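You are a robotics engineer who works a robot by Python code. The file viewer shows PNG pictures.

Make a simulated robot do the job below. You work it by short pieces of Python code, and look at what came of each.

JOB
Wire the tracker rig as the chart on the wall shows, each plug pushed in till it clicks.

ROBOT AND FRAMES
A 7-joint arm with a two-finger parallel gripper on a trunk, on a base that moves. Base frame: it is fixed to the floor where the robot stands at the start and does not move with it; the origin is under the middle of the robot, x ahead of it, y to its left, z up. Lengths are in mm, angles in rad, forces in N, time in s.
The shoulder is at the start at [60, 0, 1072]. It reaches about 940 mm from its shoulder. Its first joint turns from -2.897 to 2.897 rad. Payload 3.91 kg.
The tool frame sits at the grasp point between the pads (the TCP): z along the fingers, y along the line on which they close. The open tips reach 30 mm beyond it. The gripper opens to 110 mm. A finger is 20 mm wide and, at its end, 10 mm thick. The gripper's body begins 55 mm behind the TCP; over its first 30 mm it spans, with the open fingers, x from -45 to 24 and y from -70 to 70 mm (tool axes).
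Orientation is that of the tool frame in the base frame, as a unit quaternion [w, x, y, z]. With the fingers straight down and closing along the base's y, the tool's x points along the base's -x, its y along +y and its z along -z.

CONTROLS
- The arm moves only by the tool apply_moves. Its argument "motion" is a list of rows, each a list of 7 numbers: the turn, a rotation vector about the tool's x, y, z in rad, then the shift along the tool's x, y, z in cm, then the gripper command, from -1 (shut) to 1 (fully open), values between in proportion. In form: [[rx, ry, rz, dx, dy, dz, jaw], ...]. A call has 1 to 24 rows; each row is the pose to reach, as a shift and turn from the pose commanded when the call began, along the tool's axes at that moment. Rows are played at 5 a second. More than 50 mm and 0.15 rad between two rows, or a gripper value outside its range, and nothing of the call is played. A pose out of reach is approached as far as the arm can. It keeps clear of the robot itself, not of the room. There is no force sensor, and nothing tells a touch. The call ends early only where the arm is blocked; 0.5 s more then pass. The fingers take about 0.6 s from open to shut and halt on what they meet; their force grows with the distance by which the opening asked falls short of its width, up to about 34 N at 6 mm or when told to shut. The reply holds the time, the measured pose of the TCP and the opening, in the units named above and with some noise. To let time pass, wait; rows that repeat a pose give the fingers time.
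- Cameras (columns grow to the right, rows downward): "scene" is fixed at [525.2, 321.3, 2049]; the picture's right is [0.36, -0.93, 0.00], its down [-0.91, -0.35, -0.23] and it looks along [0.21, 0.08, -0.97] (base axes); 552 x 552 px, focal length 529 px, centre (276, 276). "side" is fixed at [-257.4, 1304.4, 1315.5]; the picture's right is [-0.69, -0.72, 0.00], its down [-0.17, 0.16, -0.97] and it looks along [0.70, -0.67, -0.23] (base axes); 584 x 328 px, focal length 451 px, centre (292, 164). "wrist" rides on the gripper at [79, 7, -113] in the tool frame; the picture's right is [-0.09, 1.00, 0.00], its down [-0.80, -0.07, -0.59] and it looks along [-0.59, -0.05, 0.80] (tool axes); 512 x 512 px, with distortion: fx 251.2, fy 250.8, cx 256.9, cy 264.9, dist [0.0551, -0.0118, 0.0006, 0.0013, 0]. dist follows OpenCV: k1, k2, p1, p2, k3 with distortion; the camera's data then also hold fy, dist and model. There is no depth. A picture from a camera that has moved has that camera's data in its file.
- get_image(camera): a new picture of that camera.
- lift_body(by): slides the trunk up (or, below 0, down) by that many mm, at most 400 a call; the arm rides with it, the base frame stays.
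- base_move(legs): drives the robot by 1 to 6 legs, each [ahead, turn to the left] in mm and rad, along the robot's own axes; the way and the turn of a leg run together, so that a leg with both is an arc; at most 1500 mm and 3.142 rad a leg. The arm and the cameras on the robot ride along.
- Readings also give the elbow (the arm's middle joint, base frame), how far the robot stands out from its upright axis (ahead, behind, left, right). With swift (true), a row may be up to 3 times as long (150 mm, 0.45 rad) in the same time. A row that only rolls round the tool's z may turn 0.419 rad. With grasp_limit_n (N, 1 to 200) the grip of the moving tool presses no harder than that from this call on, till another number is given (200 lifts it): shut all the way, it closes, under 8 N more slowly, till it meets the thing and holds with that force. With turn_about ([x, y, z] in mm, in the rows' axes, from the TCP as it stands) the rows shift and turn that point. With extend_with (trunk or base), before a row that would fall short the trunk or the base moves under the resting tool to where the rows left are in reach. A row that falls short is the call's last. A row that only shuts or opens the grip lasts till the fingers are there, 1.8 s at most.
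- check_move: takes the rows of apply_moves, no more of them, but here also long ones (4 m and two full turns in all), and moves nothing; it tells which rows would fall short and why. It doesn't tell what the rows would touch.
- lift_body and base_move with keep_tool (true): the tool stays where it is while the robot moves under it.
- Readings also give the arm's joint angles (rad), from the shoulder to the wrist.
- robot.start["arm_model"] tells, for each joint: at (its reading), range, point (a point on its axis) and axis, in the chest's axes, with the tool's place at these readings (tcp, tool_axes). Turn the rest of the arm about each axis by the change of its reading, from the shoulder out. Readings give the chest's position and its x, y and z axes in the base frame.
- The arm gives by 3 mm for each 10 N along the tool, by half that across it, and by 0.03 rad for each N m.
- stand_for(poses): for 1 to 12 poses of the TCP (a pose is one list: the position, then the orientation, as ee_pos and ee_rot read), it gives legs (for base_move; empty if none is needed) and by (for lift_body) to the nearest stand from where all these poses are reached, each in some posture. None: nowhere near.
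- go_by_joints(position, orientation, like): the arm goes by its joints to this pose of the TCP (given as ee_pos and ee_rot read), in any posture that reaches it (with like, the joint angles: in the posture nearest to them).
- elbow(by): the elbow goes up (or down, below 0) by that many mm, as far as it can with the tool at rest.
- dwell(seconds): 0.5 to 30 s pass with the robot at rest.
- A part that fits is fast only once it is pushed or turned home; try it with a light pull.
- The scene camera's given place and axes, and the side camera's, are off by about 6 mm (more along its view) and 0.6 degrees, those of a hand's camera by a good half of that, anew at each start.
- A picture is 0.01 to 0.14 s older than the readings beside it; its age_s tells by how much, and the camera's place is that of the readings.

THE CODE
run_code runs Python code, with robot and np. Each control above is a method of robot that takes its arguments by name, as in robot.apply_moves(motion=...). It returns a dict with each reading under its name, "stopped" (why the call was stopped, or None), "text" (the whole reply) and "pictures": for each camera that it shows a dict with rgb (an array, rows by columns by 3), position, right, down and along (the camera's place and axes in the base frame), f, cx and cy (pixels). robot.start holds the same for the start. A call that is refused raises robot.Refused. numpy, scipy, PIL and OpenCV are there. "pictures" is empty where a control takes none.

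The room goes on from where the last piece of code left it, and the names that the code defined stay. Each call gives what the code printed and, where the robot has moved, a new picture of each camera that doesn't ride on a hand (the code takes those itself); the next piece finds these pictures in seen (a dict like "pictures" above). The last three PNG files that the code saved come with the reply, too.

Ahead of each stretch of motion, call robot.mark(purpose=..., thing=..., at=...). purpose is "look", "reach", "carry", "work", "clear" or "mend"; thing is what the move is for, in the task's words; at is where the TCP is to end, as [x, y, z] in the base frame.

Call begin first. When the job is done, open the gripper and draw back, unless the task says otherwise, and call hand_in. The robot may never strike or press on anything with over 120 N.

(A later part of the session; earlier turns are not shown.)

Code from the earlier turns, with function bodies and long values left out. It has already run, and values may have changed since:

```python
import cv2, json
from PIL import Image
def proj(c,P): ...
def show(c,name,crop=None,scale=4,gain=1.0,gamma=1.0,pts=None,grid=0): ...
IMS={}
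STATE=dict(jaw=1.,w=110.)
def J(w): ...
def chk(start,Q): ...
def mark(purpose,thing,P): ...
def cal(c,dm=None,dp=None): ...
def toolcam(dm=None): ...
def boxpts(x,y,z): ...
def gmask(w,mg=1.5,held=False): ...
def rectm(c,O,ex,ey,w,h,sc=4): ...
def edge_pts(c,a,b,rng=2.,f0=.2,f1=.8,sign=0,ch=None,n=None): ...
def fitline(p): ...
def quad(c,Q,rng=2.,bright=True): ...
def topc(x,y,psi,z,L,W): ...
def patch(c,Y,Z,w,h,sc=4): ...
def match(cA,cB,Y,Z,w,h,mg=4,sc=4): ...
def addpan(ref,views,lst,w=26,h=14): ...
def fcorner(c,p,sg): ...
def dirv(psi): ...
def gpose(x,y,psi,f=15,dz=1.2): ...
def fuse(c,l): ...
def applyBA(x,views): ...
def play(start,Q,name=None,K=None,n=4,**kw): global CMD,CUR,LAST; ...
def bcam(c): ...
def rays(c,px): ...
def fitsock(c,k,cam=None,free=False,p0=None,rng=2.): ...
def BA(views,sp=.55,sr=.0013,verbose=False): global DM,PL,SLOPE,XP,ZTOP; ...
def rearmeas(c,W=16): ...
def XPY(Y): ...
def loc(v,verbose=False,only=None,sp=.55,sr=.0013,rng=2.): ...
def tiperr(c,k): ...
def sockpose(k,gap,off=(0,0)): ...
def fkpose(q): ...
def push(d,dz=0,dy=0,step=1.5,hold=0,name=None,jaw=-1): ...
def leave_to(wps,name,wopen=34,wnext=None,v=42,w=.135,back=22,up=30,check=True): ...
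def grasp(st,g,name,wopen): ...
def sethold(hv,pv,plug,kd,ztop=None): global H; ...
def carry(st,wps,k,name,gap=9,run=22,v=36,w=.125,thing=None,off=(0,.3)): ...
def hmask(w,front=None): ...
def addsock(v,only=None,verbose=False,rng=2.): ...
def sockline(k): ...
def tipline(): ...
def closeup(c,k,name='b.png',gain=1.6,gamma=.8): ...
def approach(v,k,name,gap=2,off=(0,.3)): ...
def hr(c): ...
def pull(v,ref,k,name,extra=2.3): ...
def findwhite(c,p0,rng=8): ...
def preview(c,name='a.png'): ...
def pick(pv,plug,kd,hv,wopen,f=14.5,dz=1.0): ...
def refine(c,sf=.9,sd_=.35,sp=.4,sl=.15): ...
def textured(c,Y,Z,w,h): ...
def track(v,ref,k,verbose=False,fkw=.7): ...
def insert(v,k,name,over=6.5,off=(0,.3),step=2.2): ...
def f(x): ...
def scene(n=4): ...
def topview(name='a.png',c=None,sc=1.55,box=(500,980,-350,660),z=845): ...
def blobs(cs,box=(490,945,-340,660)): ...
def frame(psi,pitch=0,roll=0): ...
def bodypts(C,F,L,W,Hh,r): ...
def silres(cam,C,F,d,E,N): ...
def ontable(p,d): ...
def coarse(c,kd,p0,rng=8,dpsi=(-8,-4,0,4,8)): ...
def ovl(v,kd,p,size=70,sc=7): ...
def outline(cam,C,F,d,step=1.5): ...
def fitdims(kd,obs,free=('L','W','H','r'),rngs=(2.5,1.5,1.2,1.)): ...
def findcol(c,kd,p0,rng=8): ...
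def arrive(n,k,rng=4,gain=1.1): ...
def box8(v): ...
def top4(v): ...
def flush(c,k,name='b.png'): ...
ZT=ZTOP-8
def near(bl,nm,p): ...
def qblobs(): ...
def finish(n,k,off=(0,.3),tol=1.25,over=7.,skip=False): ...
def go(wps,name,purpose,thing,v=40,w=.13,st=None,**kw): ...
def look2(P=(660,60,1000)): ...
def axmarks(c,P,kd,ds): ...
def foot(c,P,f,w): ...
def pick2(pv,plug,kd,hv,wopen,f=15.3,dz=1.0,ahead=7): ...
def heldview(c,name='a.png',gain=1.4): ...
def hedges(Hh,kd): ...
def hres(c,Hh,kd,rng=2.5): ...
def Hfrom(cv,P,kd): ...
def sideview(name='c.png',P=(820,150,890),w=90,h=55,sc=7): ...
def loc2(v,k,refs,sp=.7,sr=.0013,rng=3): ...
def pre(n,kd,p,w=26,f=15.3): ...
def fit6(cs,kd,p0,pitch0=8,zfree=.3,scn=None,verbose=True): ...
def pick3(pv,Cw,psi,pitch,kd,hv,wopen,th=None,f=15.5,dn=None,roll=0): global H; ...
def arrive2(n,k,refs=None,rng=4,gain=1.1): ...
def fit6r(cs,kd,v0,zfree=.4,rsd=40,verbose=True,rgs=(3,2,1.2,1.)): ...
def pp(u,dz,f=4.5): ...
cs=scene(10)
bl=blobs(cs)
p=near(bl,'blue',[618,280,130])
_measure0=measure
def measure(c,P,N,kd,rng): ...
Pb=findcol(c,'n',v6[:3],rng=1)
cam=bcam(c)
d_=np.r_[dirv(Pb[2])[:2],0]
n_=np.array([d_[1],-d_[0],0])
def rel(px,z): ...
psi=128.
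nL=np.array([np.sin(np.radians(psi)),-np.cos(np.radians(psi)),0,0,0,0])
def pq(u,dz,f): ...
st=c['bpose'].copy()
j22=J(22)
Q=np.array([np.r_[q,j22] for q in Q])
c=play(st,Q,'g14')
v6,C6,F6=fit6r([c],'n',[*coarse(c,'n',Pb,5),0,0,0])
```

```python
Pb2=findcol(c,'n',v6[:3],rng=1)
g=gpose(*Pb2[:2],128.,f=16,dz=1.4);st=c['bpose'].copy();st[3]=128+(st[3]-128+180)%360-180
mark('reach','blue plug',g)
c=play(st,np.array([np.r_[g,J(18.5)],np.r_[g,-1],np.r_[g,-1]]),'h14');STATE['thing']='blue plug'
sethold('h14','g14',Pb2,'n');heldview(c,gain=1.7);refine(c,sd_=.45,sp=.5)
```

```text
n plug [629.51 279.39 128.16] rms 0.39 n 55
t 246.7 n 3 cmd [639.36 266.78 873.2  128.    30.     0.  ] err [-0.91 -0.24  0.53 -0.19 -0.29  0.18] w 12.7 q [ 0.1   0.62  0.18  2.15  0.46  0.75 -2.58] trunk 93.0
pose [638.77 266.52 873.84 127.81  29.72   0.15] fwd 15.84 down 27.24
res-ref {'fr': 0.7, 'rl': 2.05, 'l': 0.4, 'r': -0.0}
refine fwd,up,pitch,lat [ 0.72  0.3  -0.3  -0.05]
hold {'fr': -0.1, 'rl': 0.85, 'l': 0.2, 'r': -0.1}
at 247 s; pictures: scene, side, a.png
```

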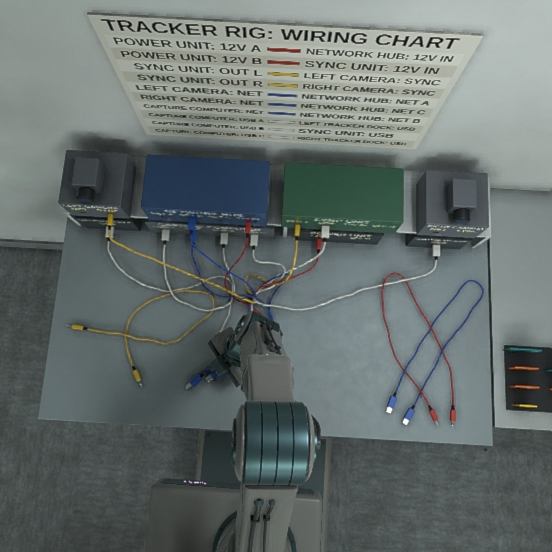

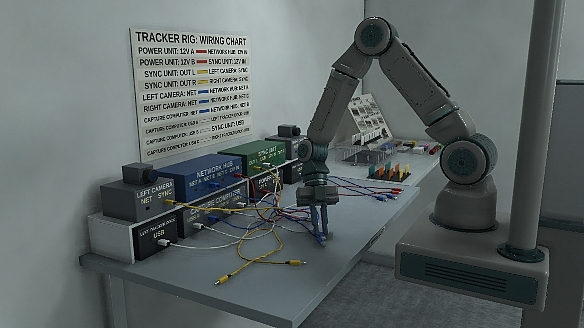

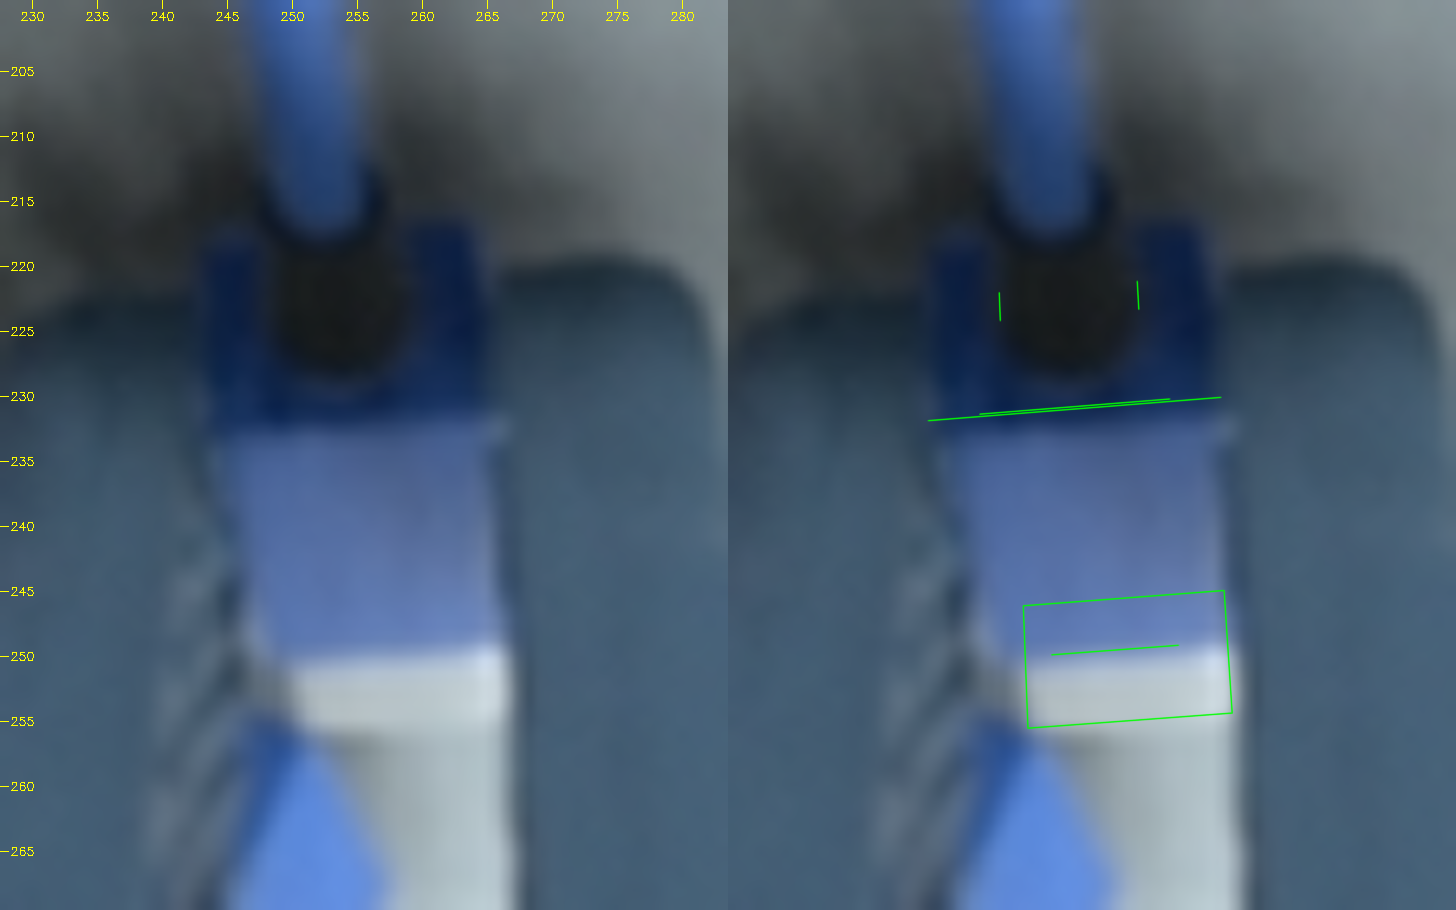

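```python
STATE['thing']='blue plug to NETWORK HUB NET A'
W=[[642,262,925,126,30,0],[685,290,1010,90,30,0],[765,360,1035,35,30,0],[818,395,1010,8,30,0]]
c=go(W,'c14','carry',STATE['thing'],v=36,w=.135,st=IMS['h14']['bpose'].copy())
hr(c)
topview('a.png',sc=2.6,box=(530,980,20,560));sideview('b.png',(800,240,900),w=80,h=55,sc=8);show(c,'c.png',(0,0,512,320),2.2,gain=1.1)
```

```text
t 250.7 n 18 cmd [ 818.  395. 1010.    8.   30.    0.] err [-1.16  1.41 -0.83  0.37  0.2  -0.07] w 12.8 q [-0.93  0.5  -0.59  1.89  0.36  0.33  0.01] trunk 93.0
elbow [313.9, 440.0, 1389.7]
hold {'fr': -0.3, 'rl': -1.55, 'l': 0.1, 'r': 0.0}
at 251 s; pictures: scene, side, a.png, b.png, c.png
```

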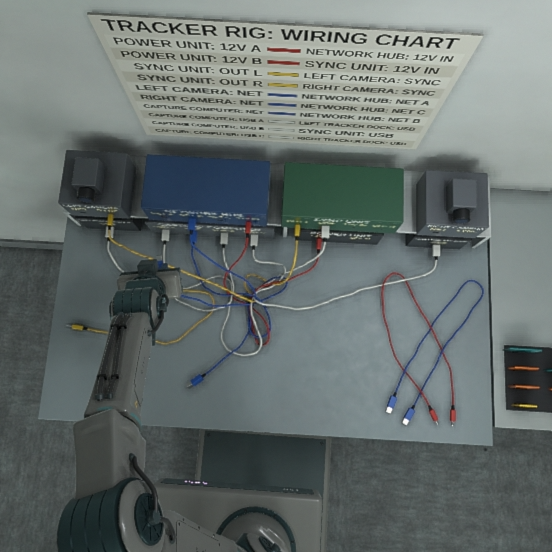

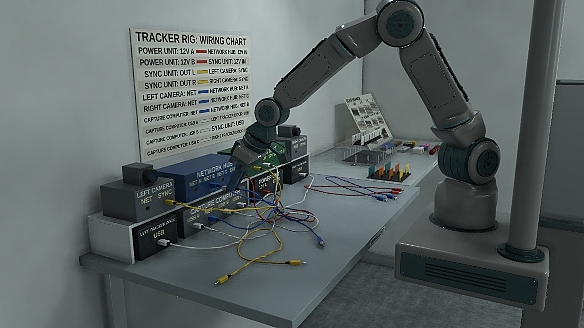

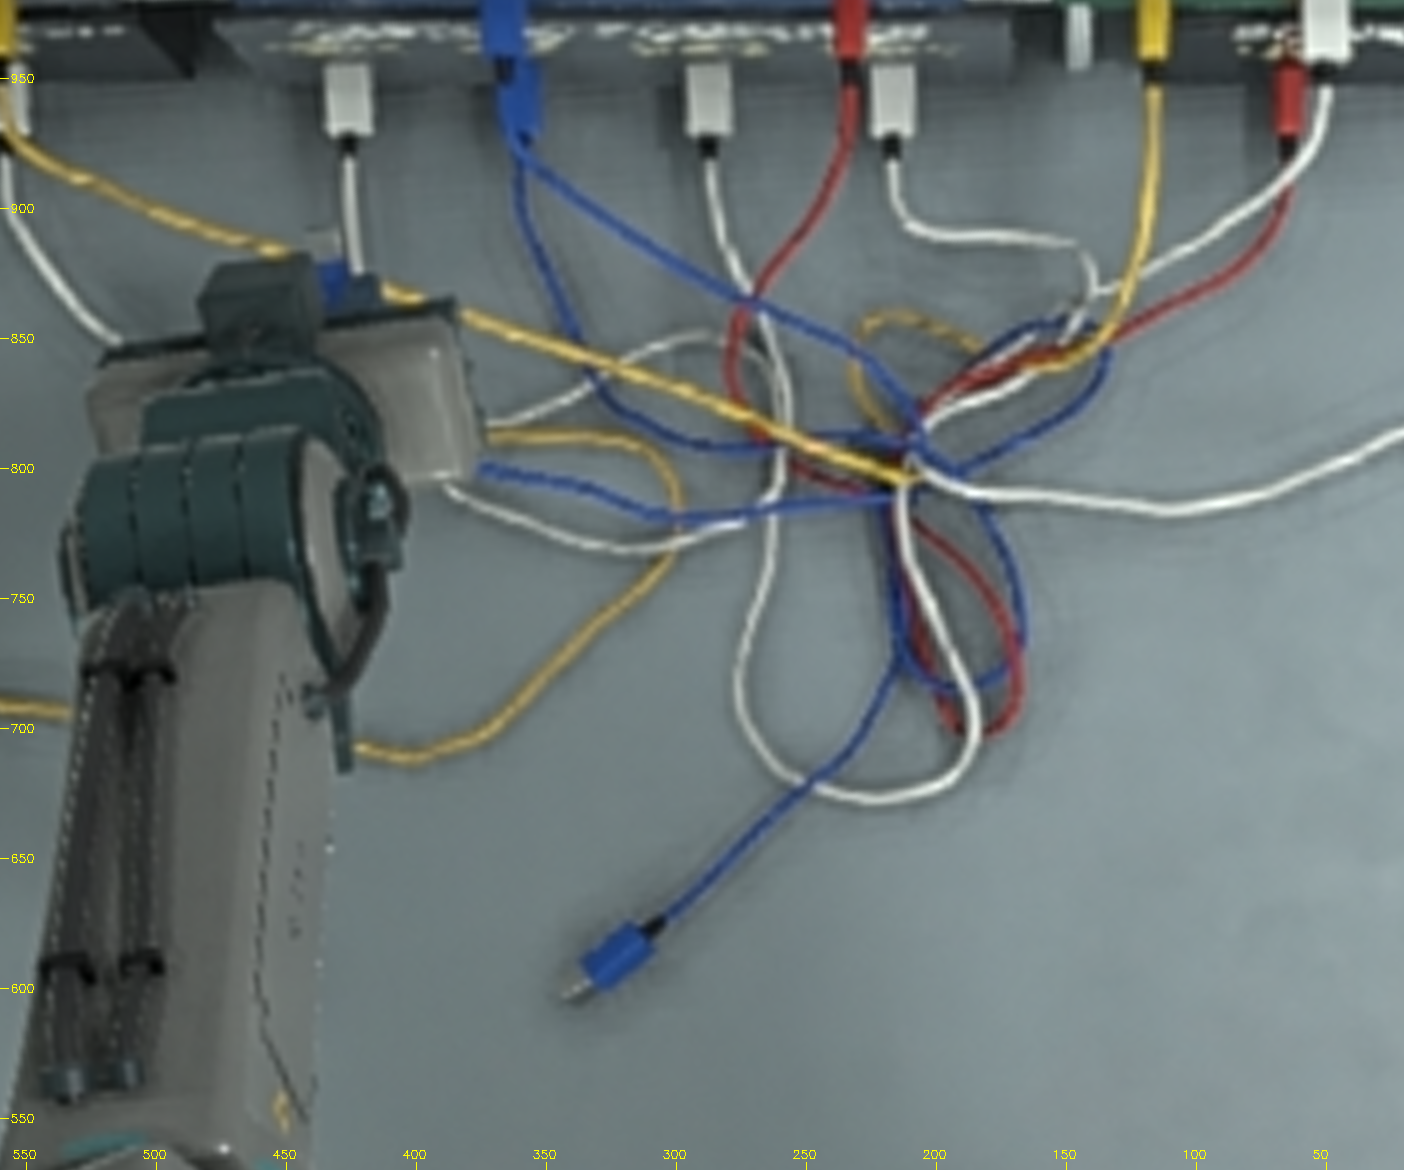

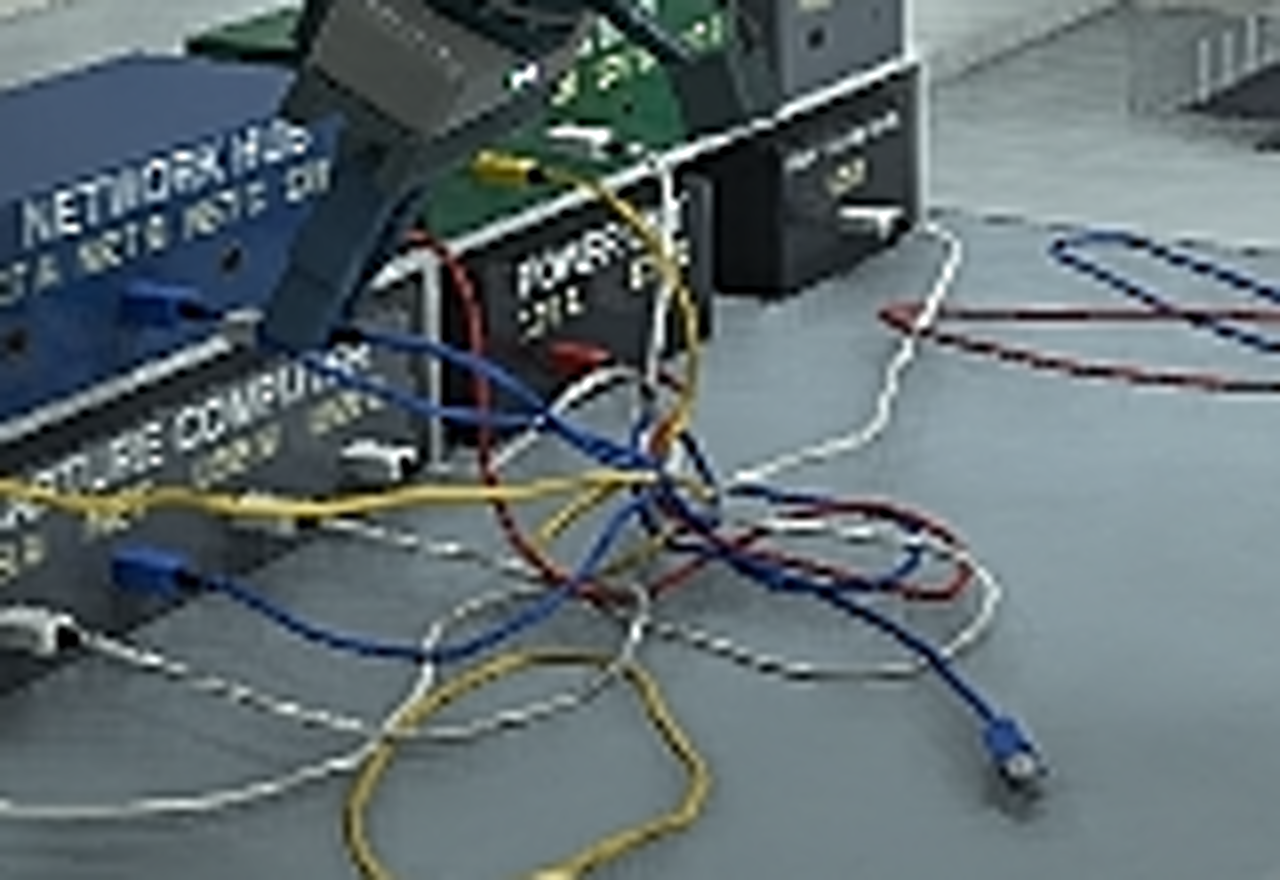

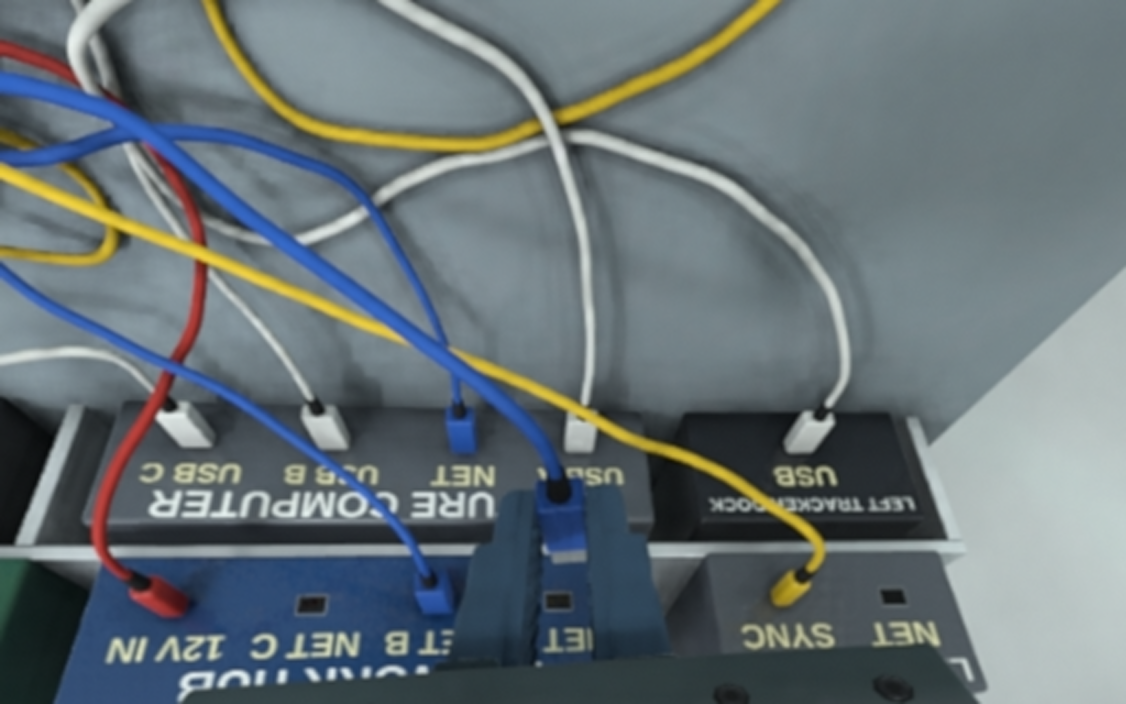

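```python
c=carry(STATE['m'].copy(),[],'hubA','i14',gap=12)
e=arrive2(14,'hubA',refs=['i11','i12']);topview('c.png',sc=2.4,box=(530,980,20,560))
```

```text
t 252.3 n 7 cmd [894.95 405.2  991.4   -0.07  30.02   0.  ] err [ 0.14  0.39 -1.64  0.03 -0.13  0.09] w 12.7 q [-0.88  0.74 -0.64  1.59  0.43  0.47  0.12] trunk 93.0
elbow [349.4, 500.7, 1333.7]
hold {'fr': 0.4, 'rl': -1.6, 'l': 0.2, 'r': 0.2}
   hubC [-0.81 -1.48] rms 3.4 con 89 frac 1.00 sc 1.12
loc ['hubC'] dp [ 0.65  0.3   1.02 -0.29 -0.21  0.37] res [0.26 0.54] pose [895.73 405.89 990.77  -0.02  29.89   0.07]
i11 5 median shift [-0.75 -1.32] [[-0.15, -1.25]]
i12 3 median shift [-0.93 -1.42] [[-0.57, -1.36]]
loc2 n 8 dp [ 0.81  0.3   1.02 -0.25 -0.14  0.02] rms 0.42 pose [895.9  405.88 990.77  -0.04  29.89   0.07]
tip-socket [-11.11   0.74  -0.41] yaw,pitch [-0.04 -0.13] roll 0.07
at 253 s; pictures: scene, side, b.png, a.png, c.png
```

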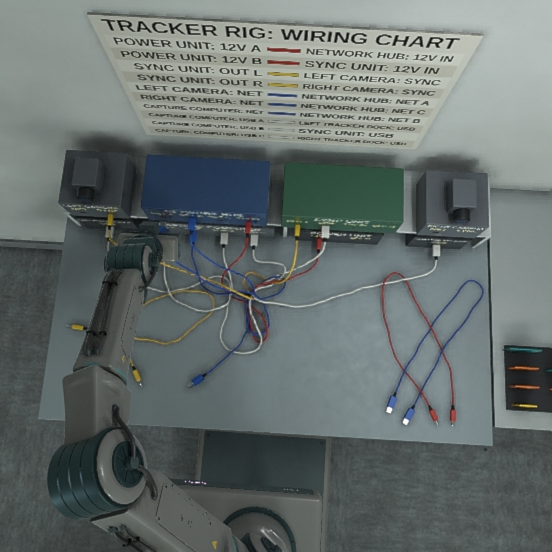

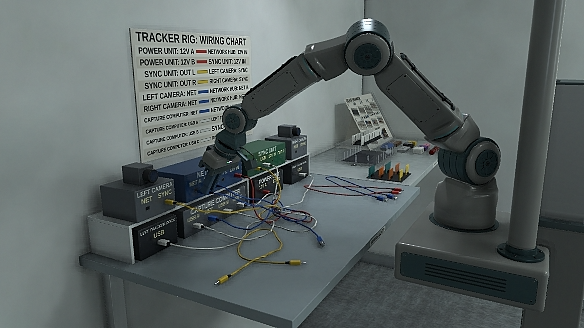

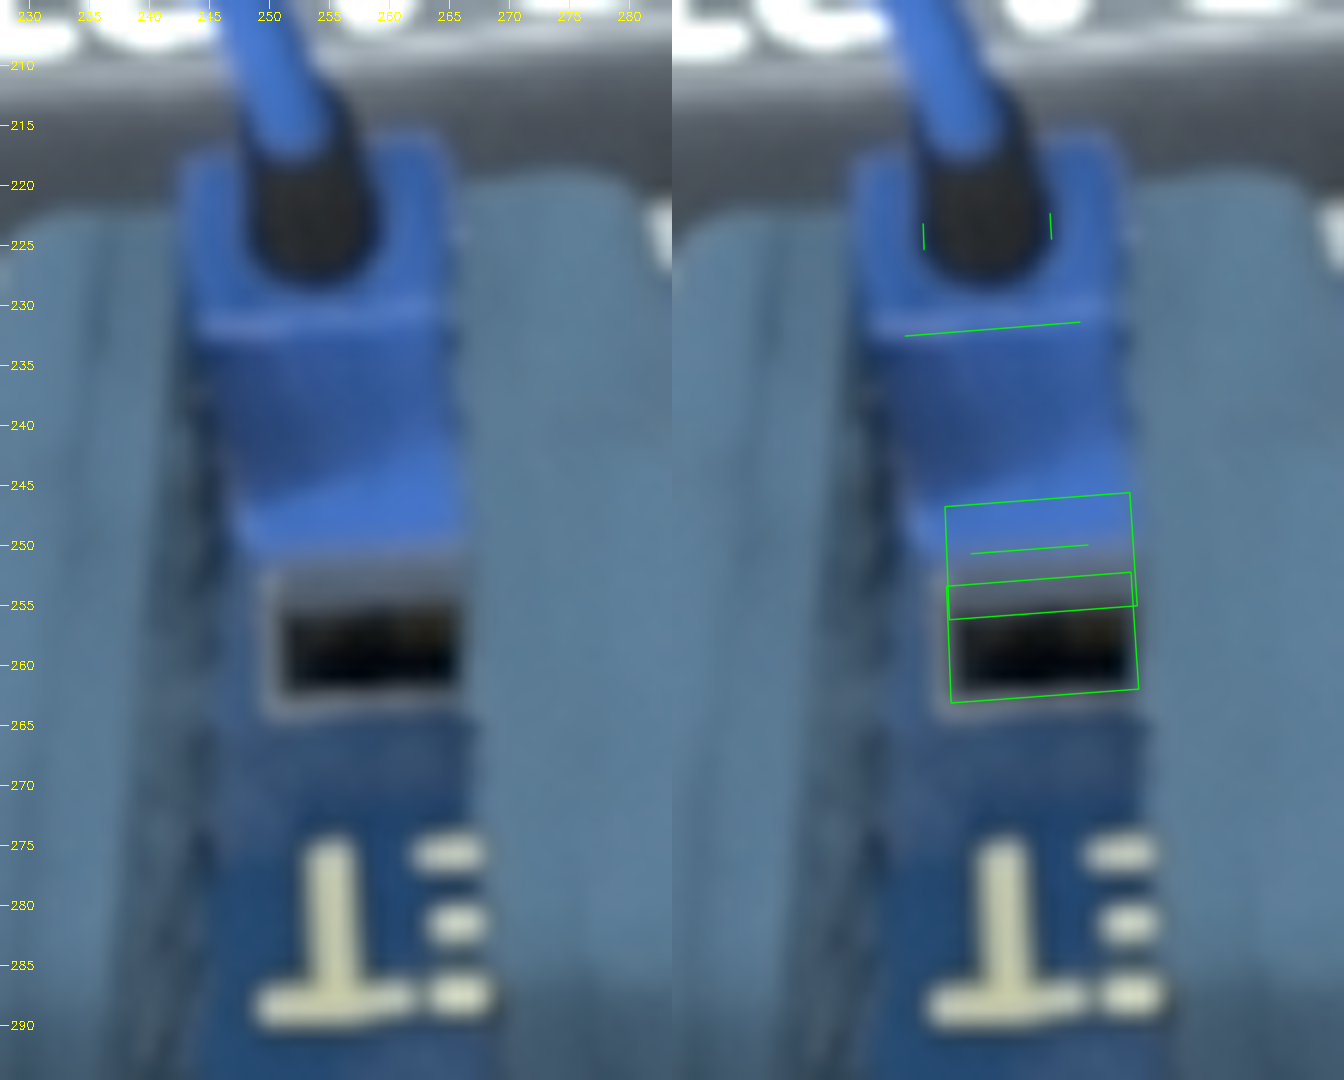

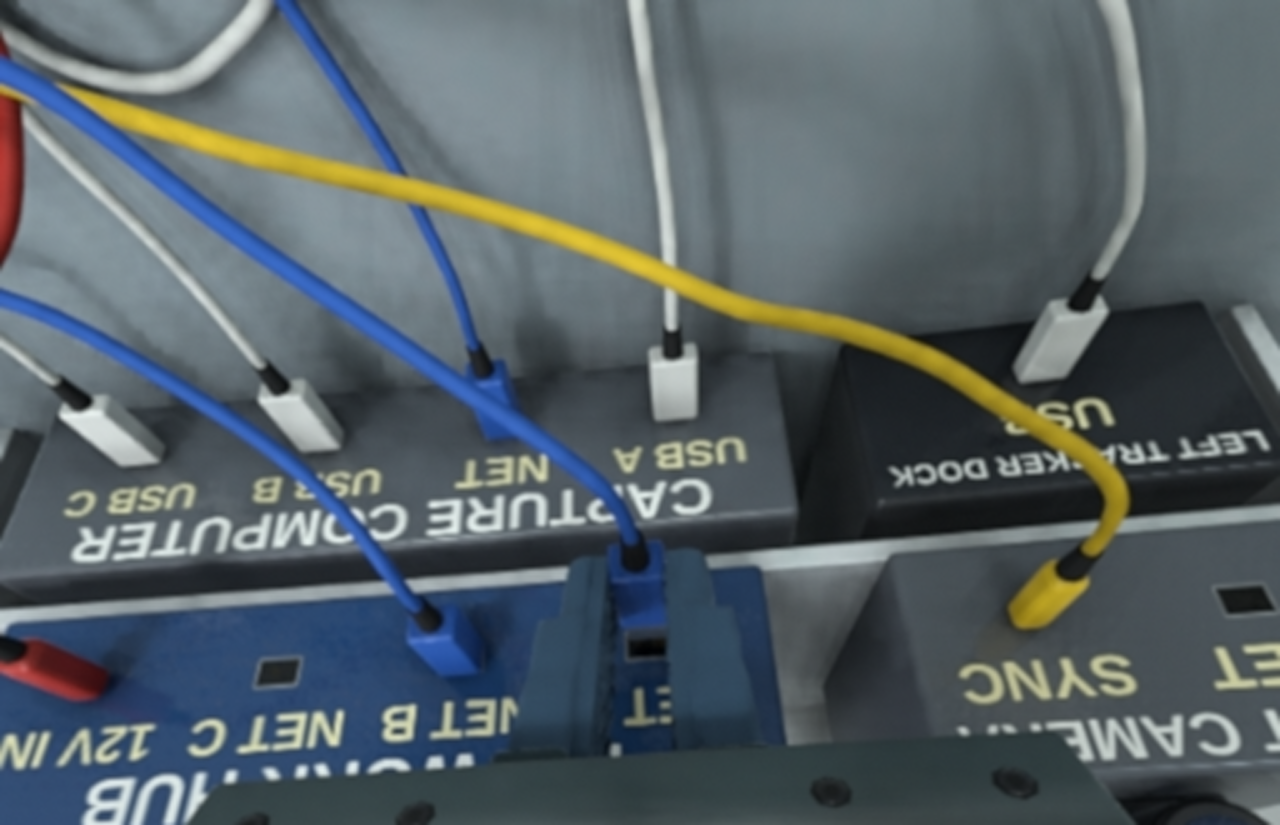

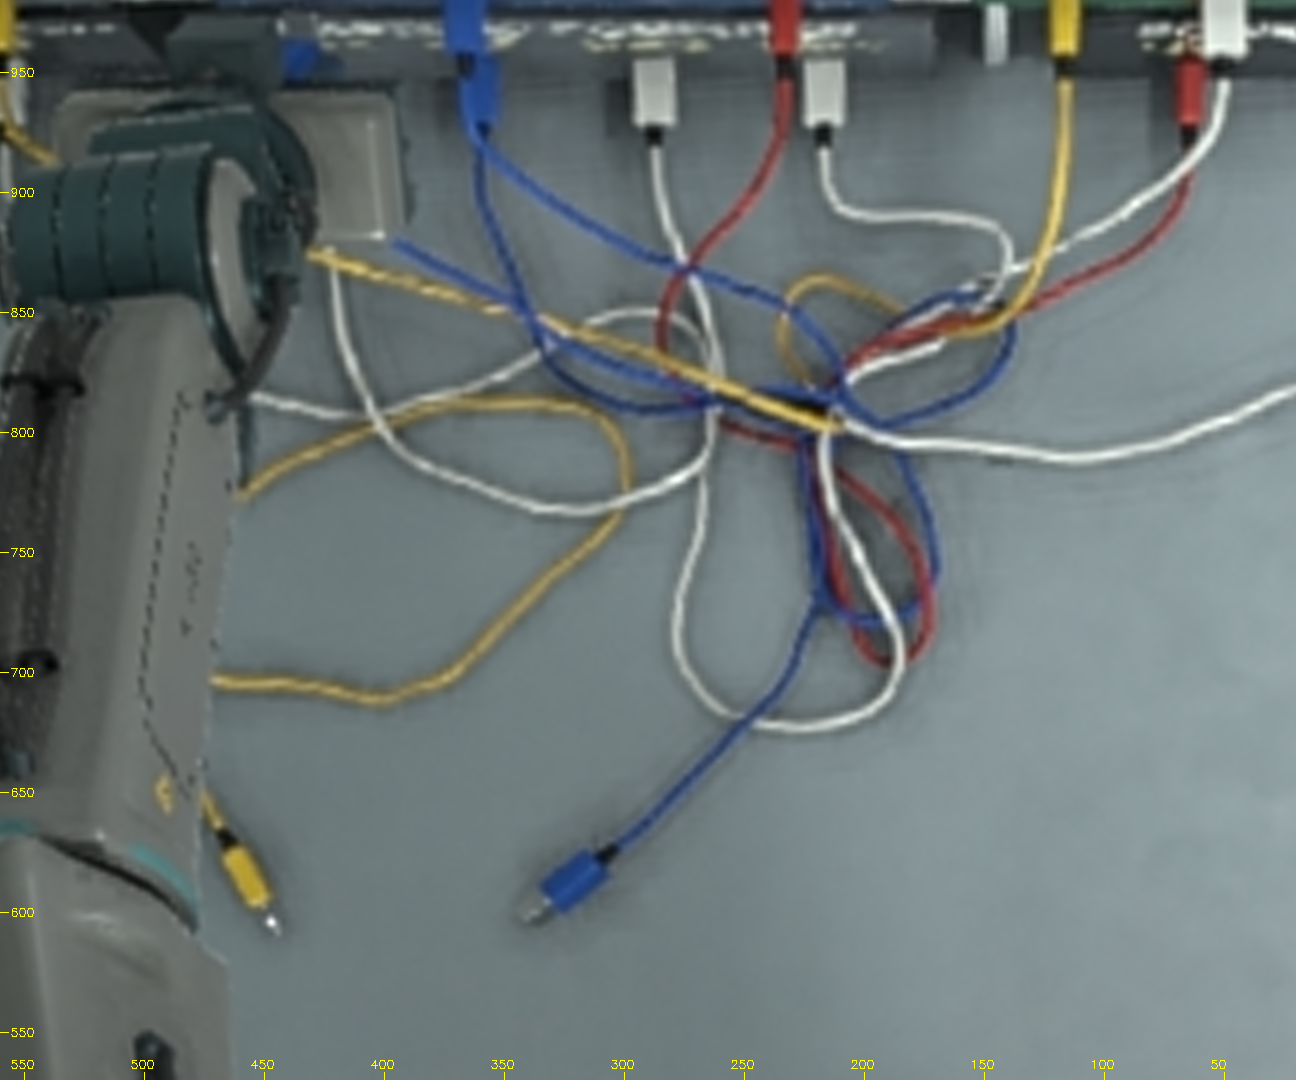

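```python
finish(14,'hubA',off=(0.15,.2))
cs=scene(10);bl=blobs(cs);topview('a.png',c=cs,sc=9,box=(570,670,270,370));sideview('c.png',(617,320,848),w=24,h=16,sc=20)
```

```text
t 253.5 n 3 cmd [903.95 405.35 991.3   -0.07  30.02   0.  ] err [-0.05  0.98 -1.28 -0.07 -0.19  0.07] w 12.7 q [-0.86  0.75 -0.64  1.55  0.43  0.48  0.12] trunk 93.0
track n 14 centre 2 dp [ 0.22 -0.16  0.96] maxres 0.5 pose [904.11 406.17 990.98  -0.02  29.88   0.04]
tip-socket [-2.9   1.03 -0.21] yaw,pitch [-0.02 -0.14] roll 0.04
t 255.9 n 11 cmd [925.45 405.35 991.3   -0.07  30.02   0.  ] err [-6.72 -0.62  0.24  0.12 -0.48  0.02] w 12.7 q [-0.82  0.78 -0.62  1.49  0.43  0.52  0.12] trunk 93.0
track n 12 centre 1 dp [-0.15  0.19  0.34] maxres 0.5 pose [918.57 404.91 991.88   0.04  29.49   0.02]
tip-socket [11.38 -0.2   0.41] yaw,pitch [ 0.04 -0.52] roll 0.02
hold {'fr': 0.1, 'rl': -1.6, 'l': 0.0, 'r': 0.0}
depth measure 12.24 of 11.5
t 256.8 n 4 cmd [915.77 405.35 991.3   -0.07  30.02   0.  ] err [ 2.46 -0.7   0.03  0.1   0.59  0.15] w 12.7 q [-0.84  0.77 -0.63  1.52  0.43  0.48  0.12] trunk 93.0
track n 12 centre 1 dp [-0.22  0.2  -0.11] maxres 0.6 pose [918.01 404.85 991.22   0.02  30.64   0.14]
tip-socket [11.36 -0.22  0.57] yaw,pitch [0.02 0.62] roll 0.14
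hold {'fr': 0.0, 'rl': -1.6, 'l': 0.0, 'r': 0.1}
HOLDS
red [936.7  64.2] axis 177 area 191
red [714.2 602.8] axis 84 area 193
red [615.  457.1] axis 30 area 218
red [ 567.8 -244.5] axis 178 area 283
red [ 566.2 -202.1] axis 27 area 274
yel [714.2 602.8] axis 84 area 232
yel [615.  457.2] axis 30 area 255
blue [935.6 360.6] axis 170 area 303
blue [614.  319.1] axis 127 area 344
blue [ 589.7 -111.5] axis 159 area 343
blue [ 565.7 -149.9] axis 150 area 337
white [ 934.9 -211.8] axis 143 area 178
white [ 571.7 -104.8] axis 165 area 126
at 257 s; pictures: scene, side, b.png, a.png, c.png
```

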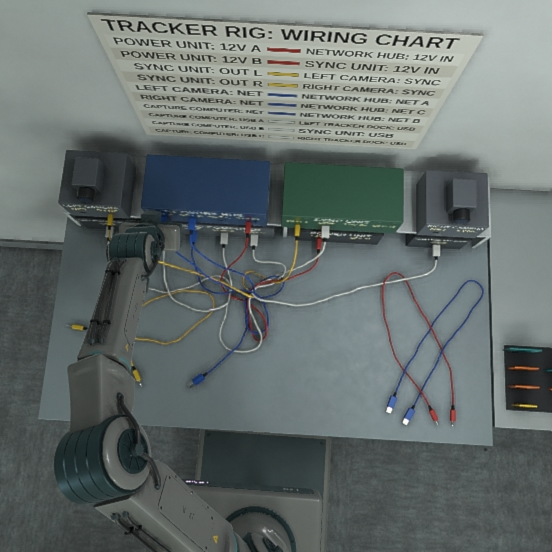

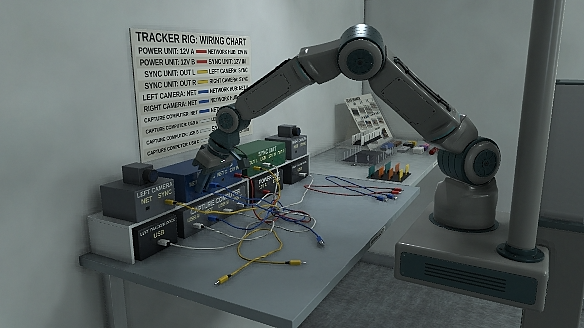

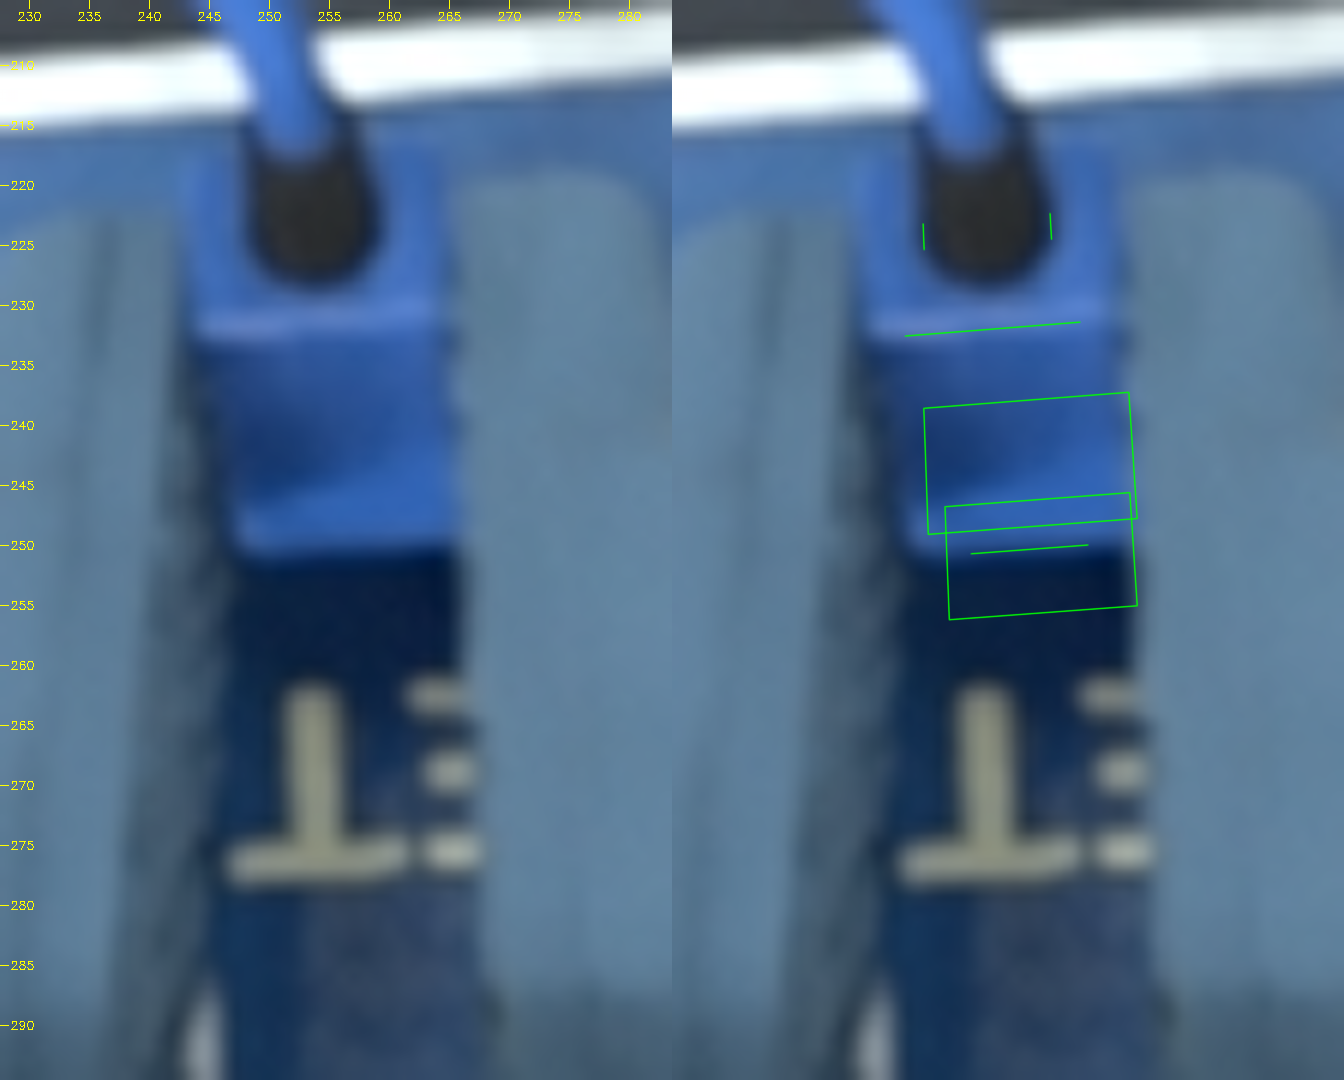

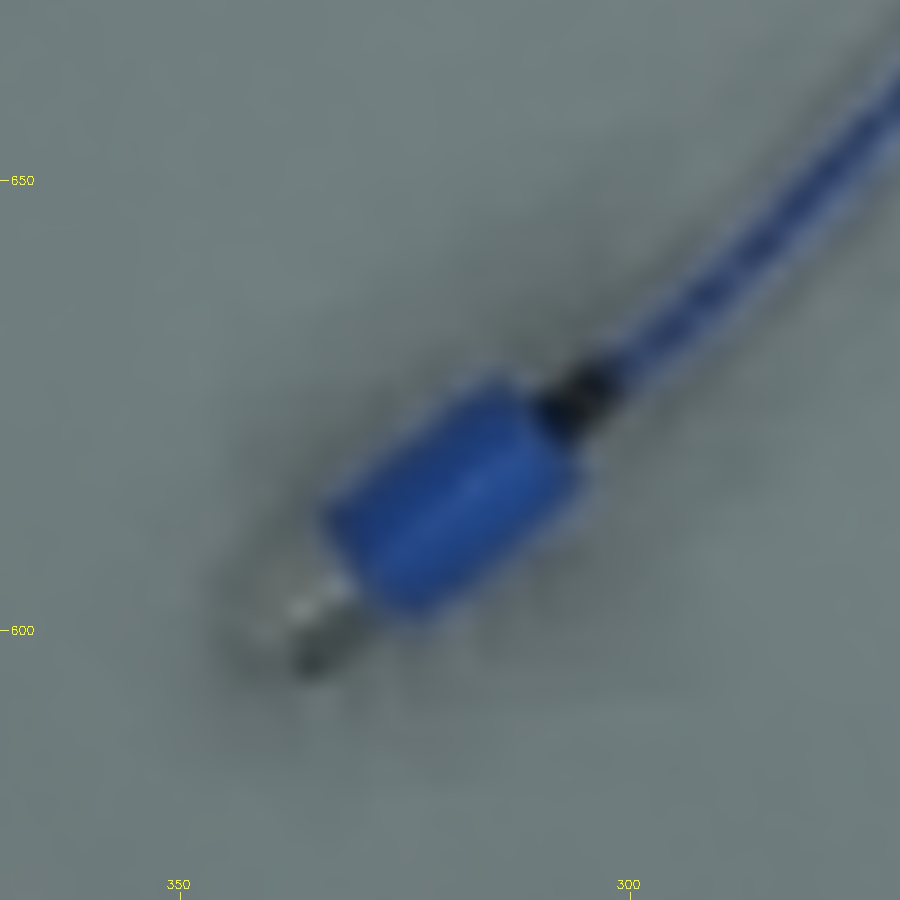

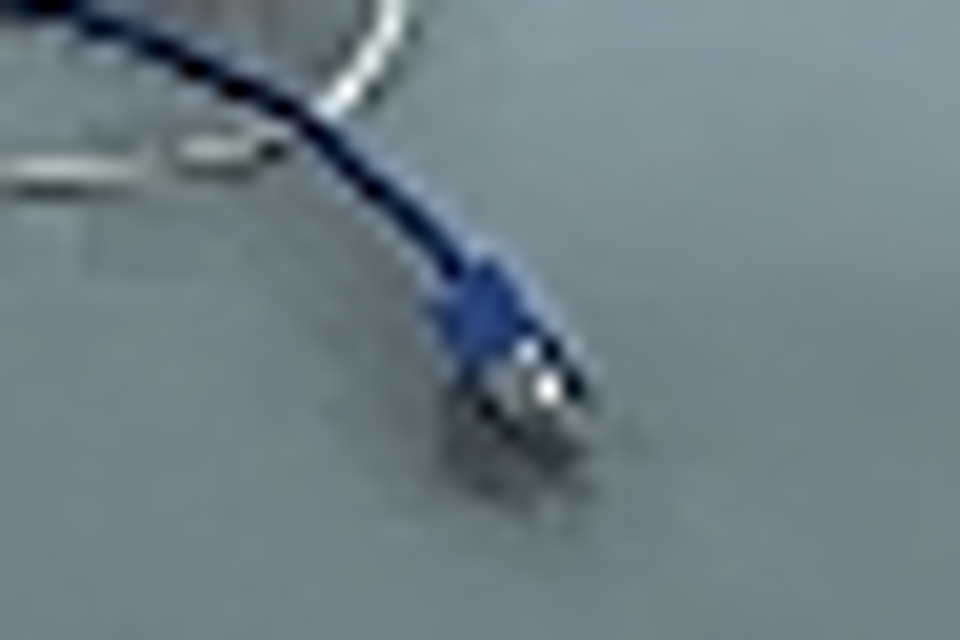

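```python
ims=[flush(IMS['i14'],k,None) for k in('hubB','lcSYNC','ccB')]
hmin=min(i.shape[0] for i in ims);Image.fromarray(np.vstack([cv2.resize(i,(900,450)) for i in ims])).save('c.png')
p=np.array([614,319.1,127.])
g=gpose(*p,f=15,dz=38)
STATE.update(next='blue plug',sock=None)
c=leave_to([[790,385,1060,22,30,0],[670,325,1020,92,30,0],g+[0,0,45,-4,0,0],g],'p15',wopen=28,wnext=32,v=45,w=.145)
print(LAST['elbow']);c['bpose']=c['pose'].copy();c['mask']=gmask(c['w'])
show(c,'a.png',(0,0,512,320),2.5,gain=1.2);show(c,'b.png',(215,140,305,230),11,gain=1.4)
```

```text
t 261.7 n 19 cmd [623.03 307.12 909.8  127.    30.     0.  ] err [-0.59 -0.13 -1.11  0.13  0.08 -0.24] w 31.6 q [-0.08  0.5   0.07  2.2   0.6   0.81 -2.58] trunk 93.0
[424.8, 333.6, 1384.9]
at 262 s; pictures: scene, side, c.png, a.png, b.png
```

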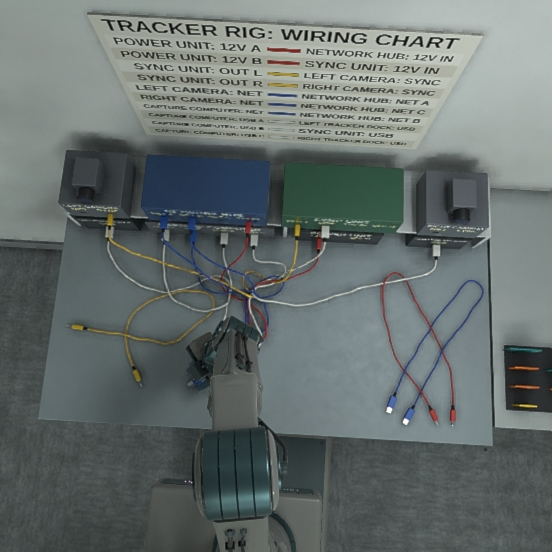

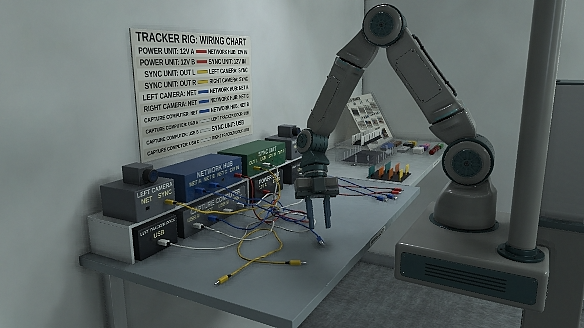

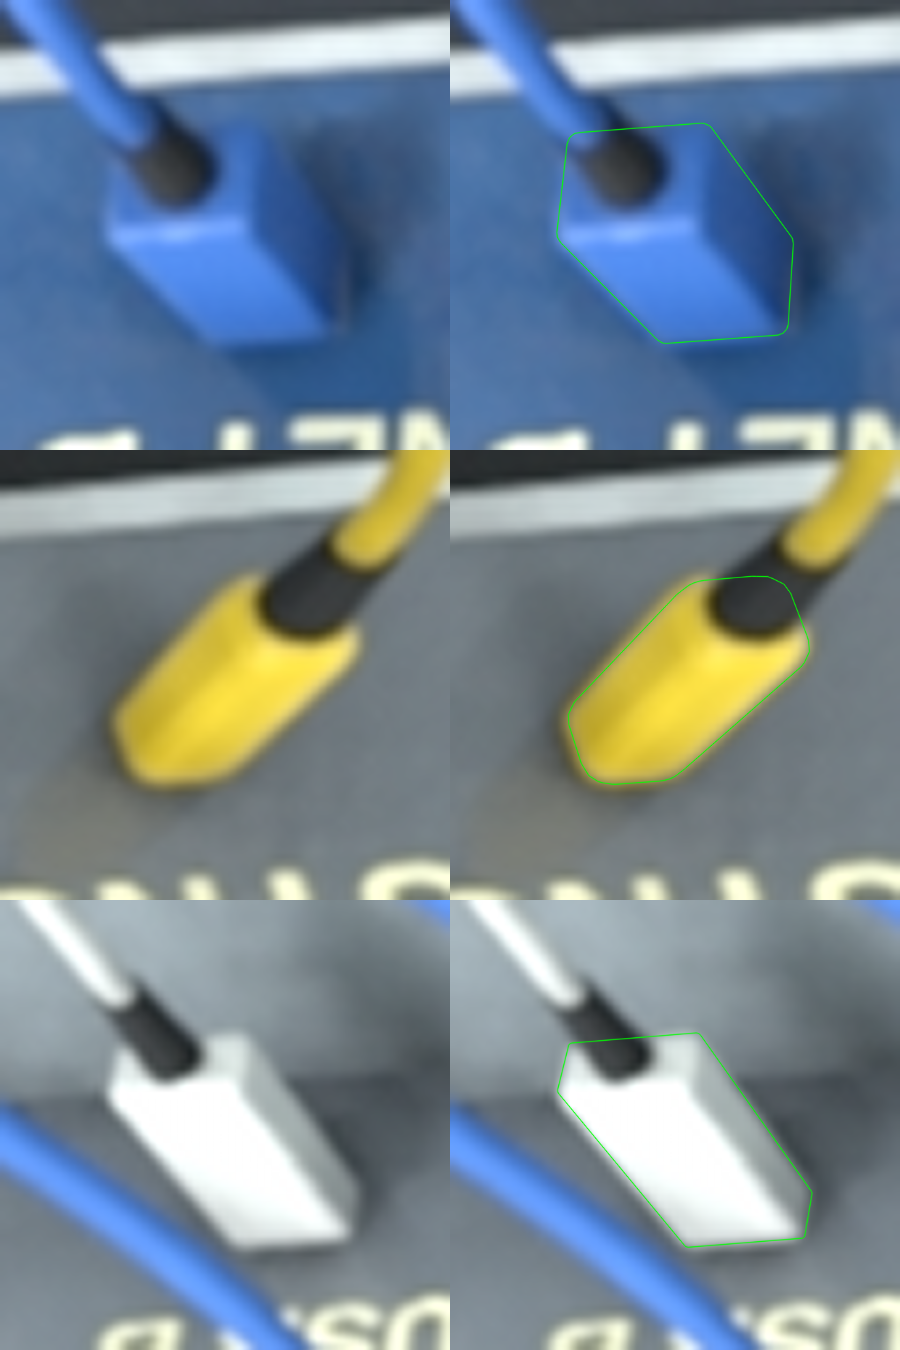

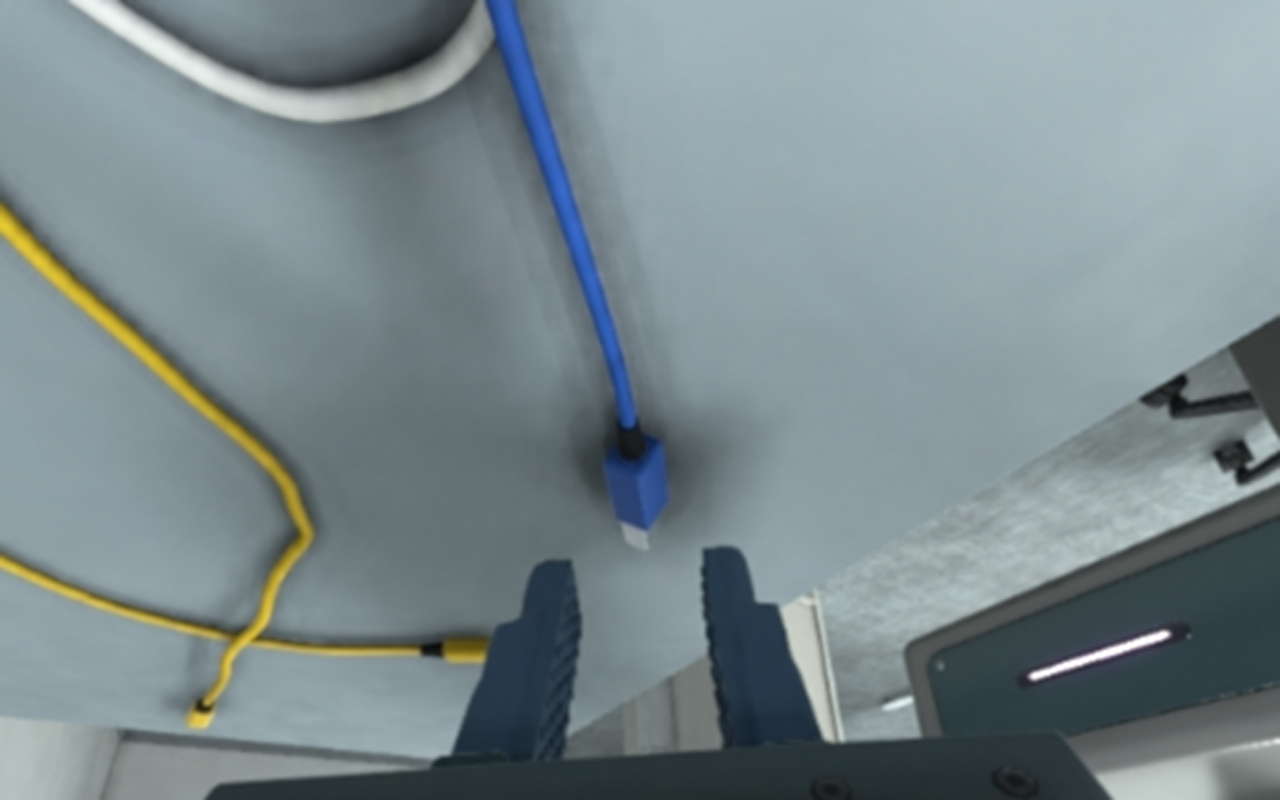

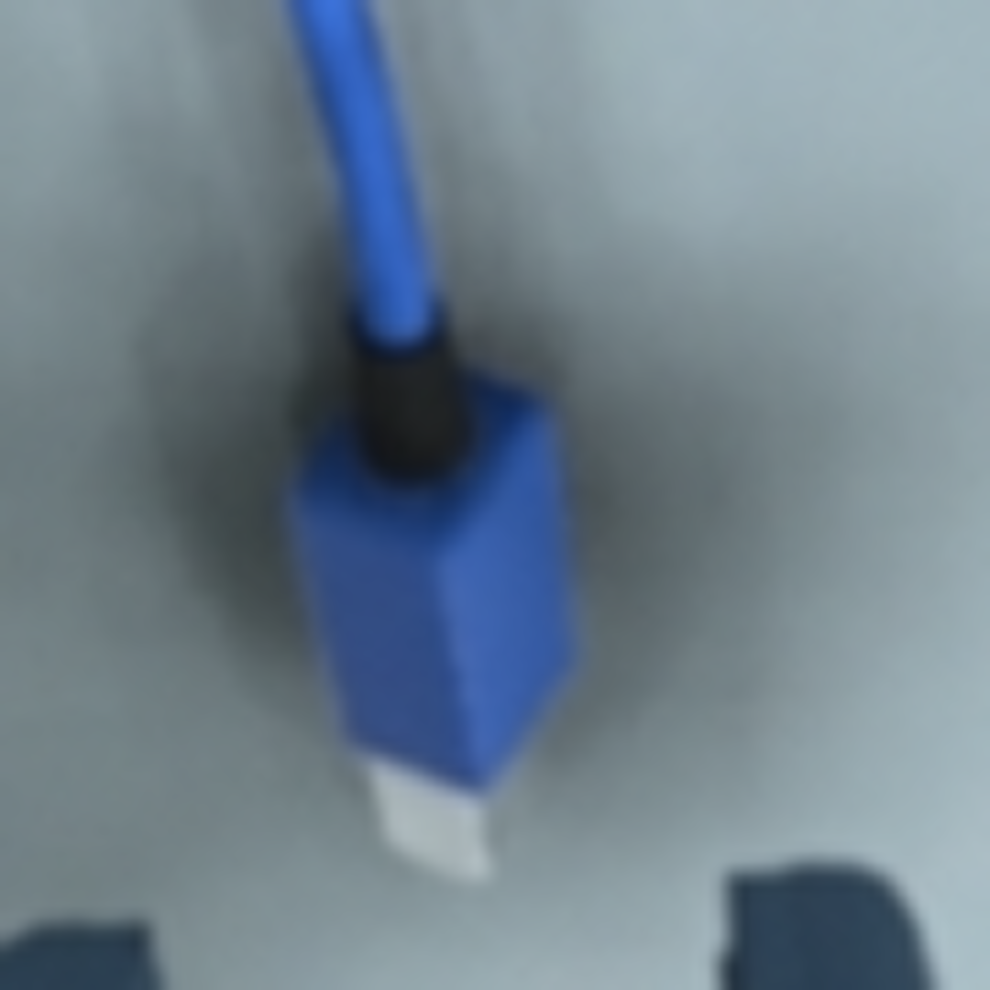

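```python
res_={}
for kd,r0 in(('m',38),('n',38),('n',-52)):
    res_[kd,r0]=fit6r([c],kd,[614,319.1,127,-5,r0,0],rgs=(4,3,2,1.2,1.));res_[kd,r0,'o']=c['ovl']
u=proj(bcam(c),res_['m',38][1])
Image.fromarray(np.hstack([show(c,None,(u[0]-25,u[1]-30,u[0]+25,u[1]+35),12,gain=1.4,pts=res_[k_,38,'o']) for k_ in 'mn'])).save('b.png')
```

```text
x,y,psi,pitch,roll,lift [612.43 319.38 128.4    0.27  33.05  -1.87] C [612.43 319.38 847.45] rms 0.39
x,y,psi,pitch,roll,lift [615.18 315.9  123.98 -16.03  50.13  -0.22] C [615.18 315.9  852.02] rms 0.39
x,y,psi,pitch,roll,lift [613.31 318.08 129.23  -1.27 -57.55  -0.73] C [613.31 318.08 848.79] rms 0.25
at 262 s; pictures: b.png
```

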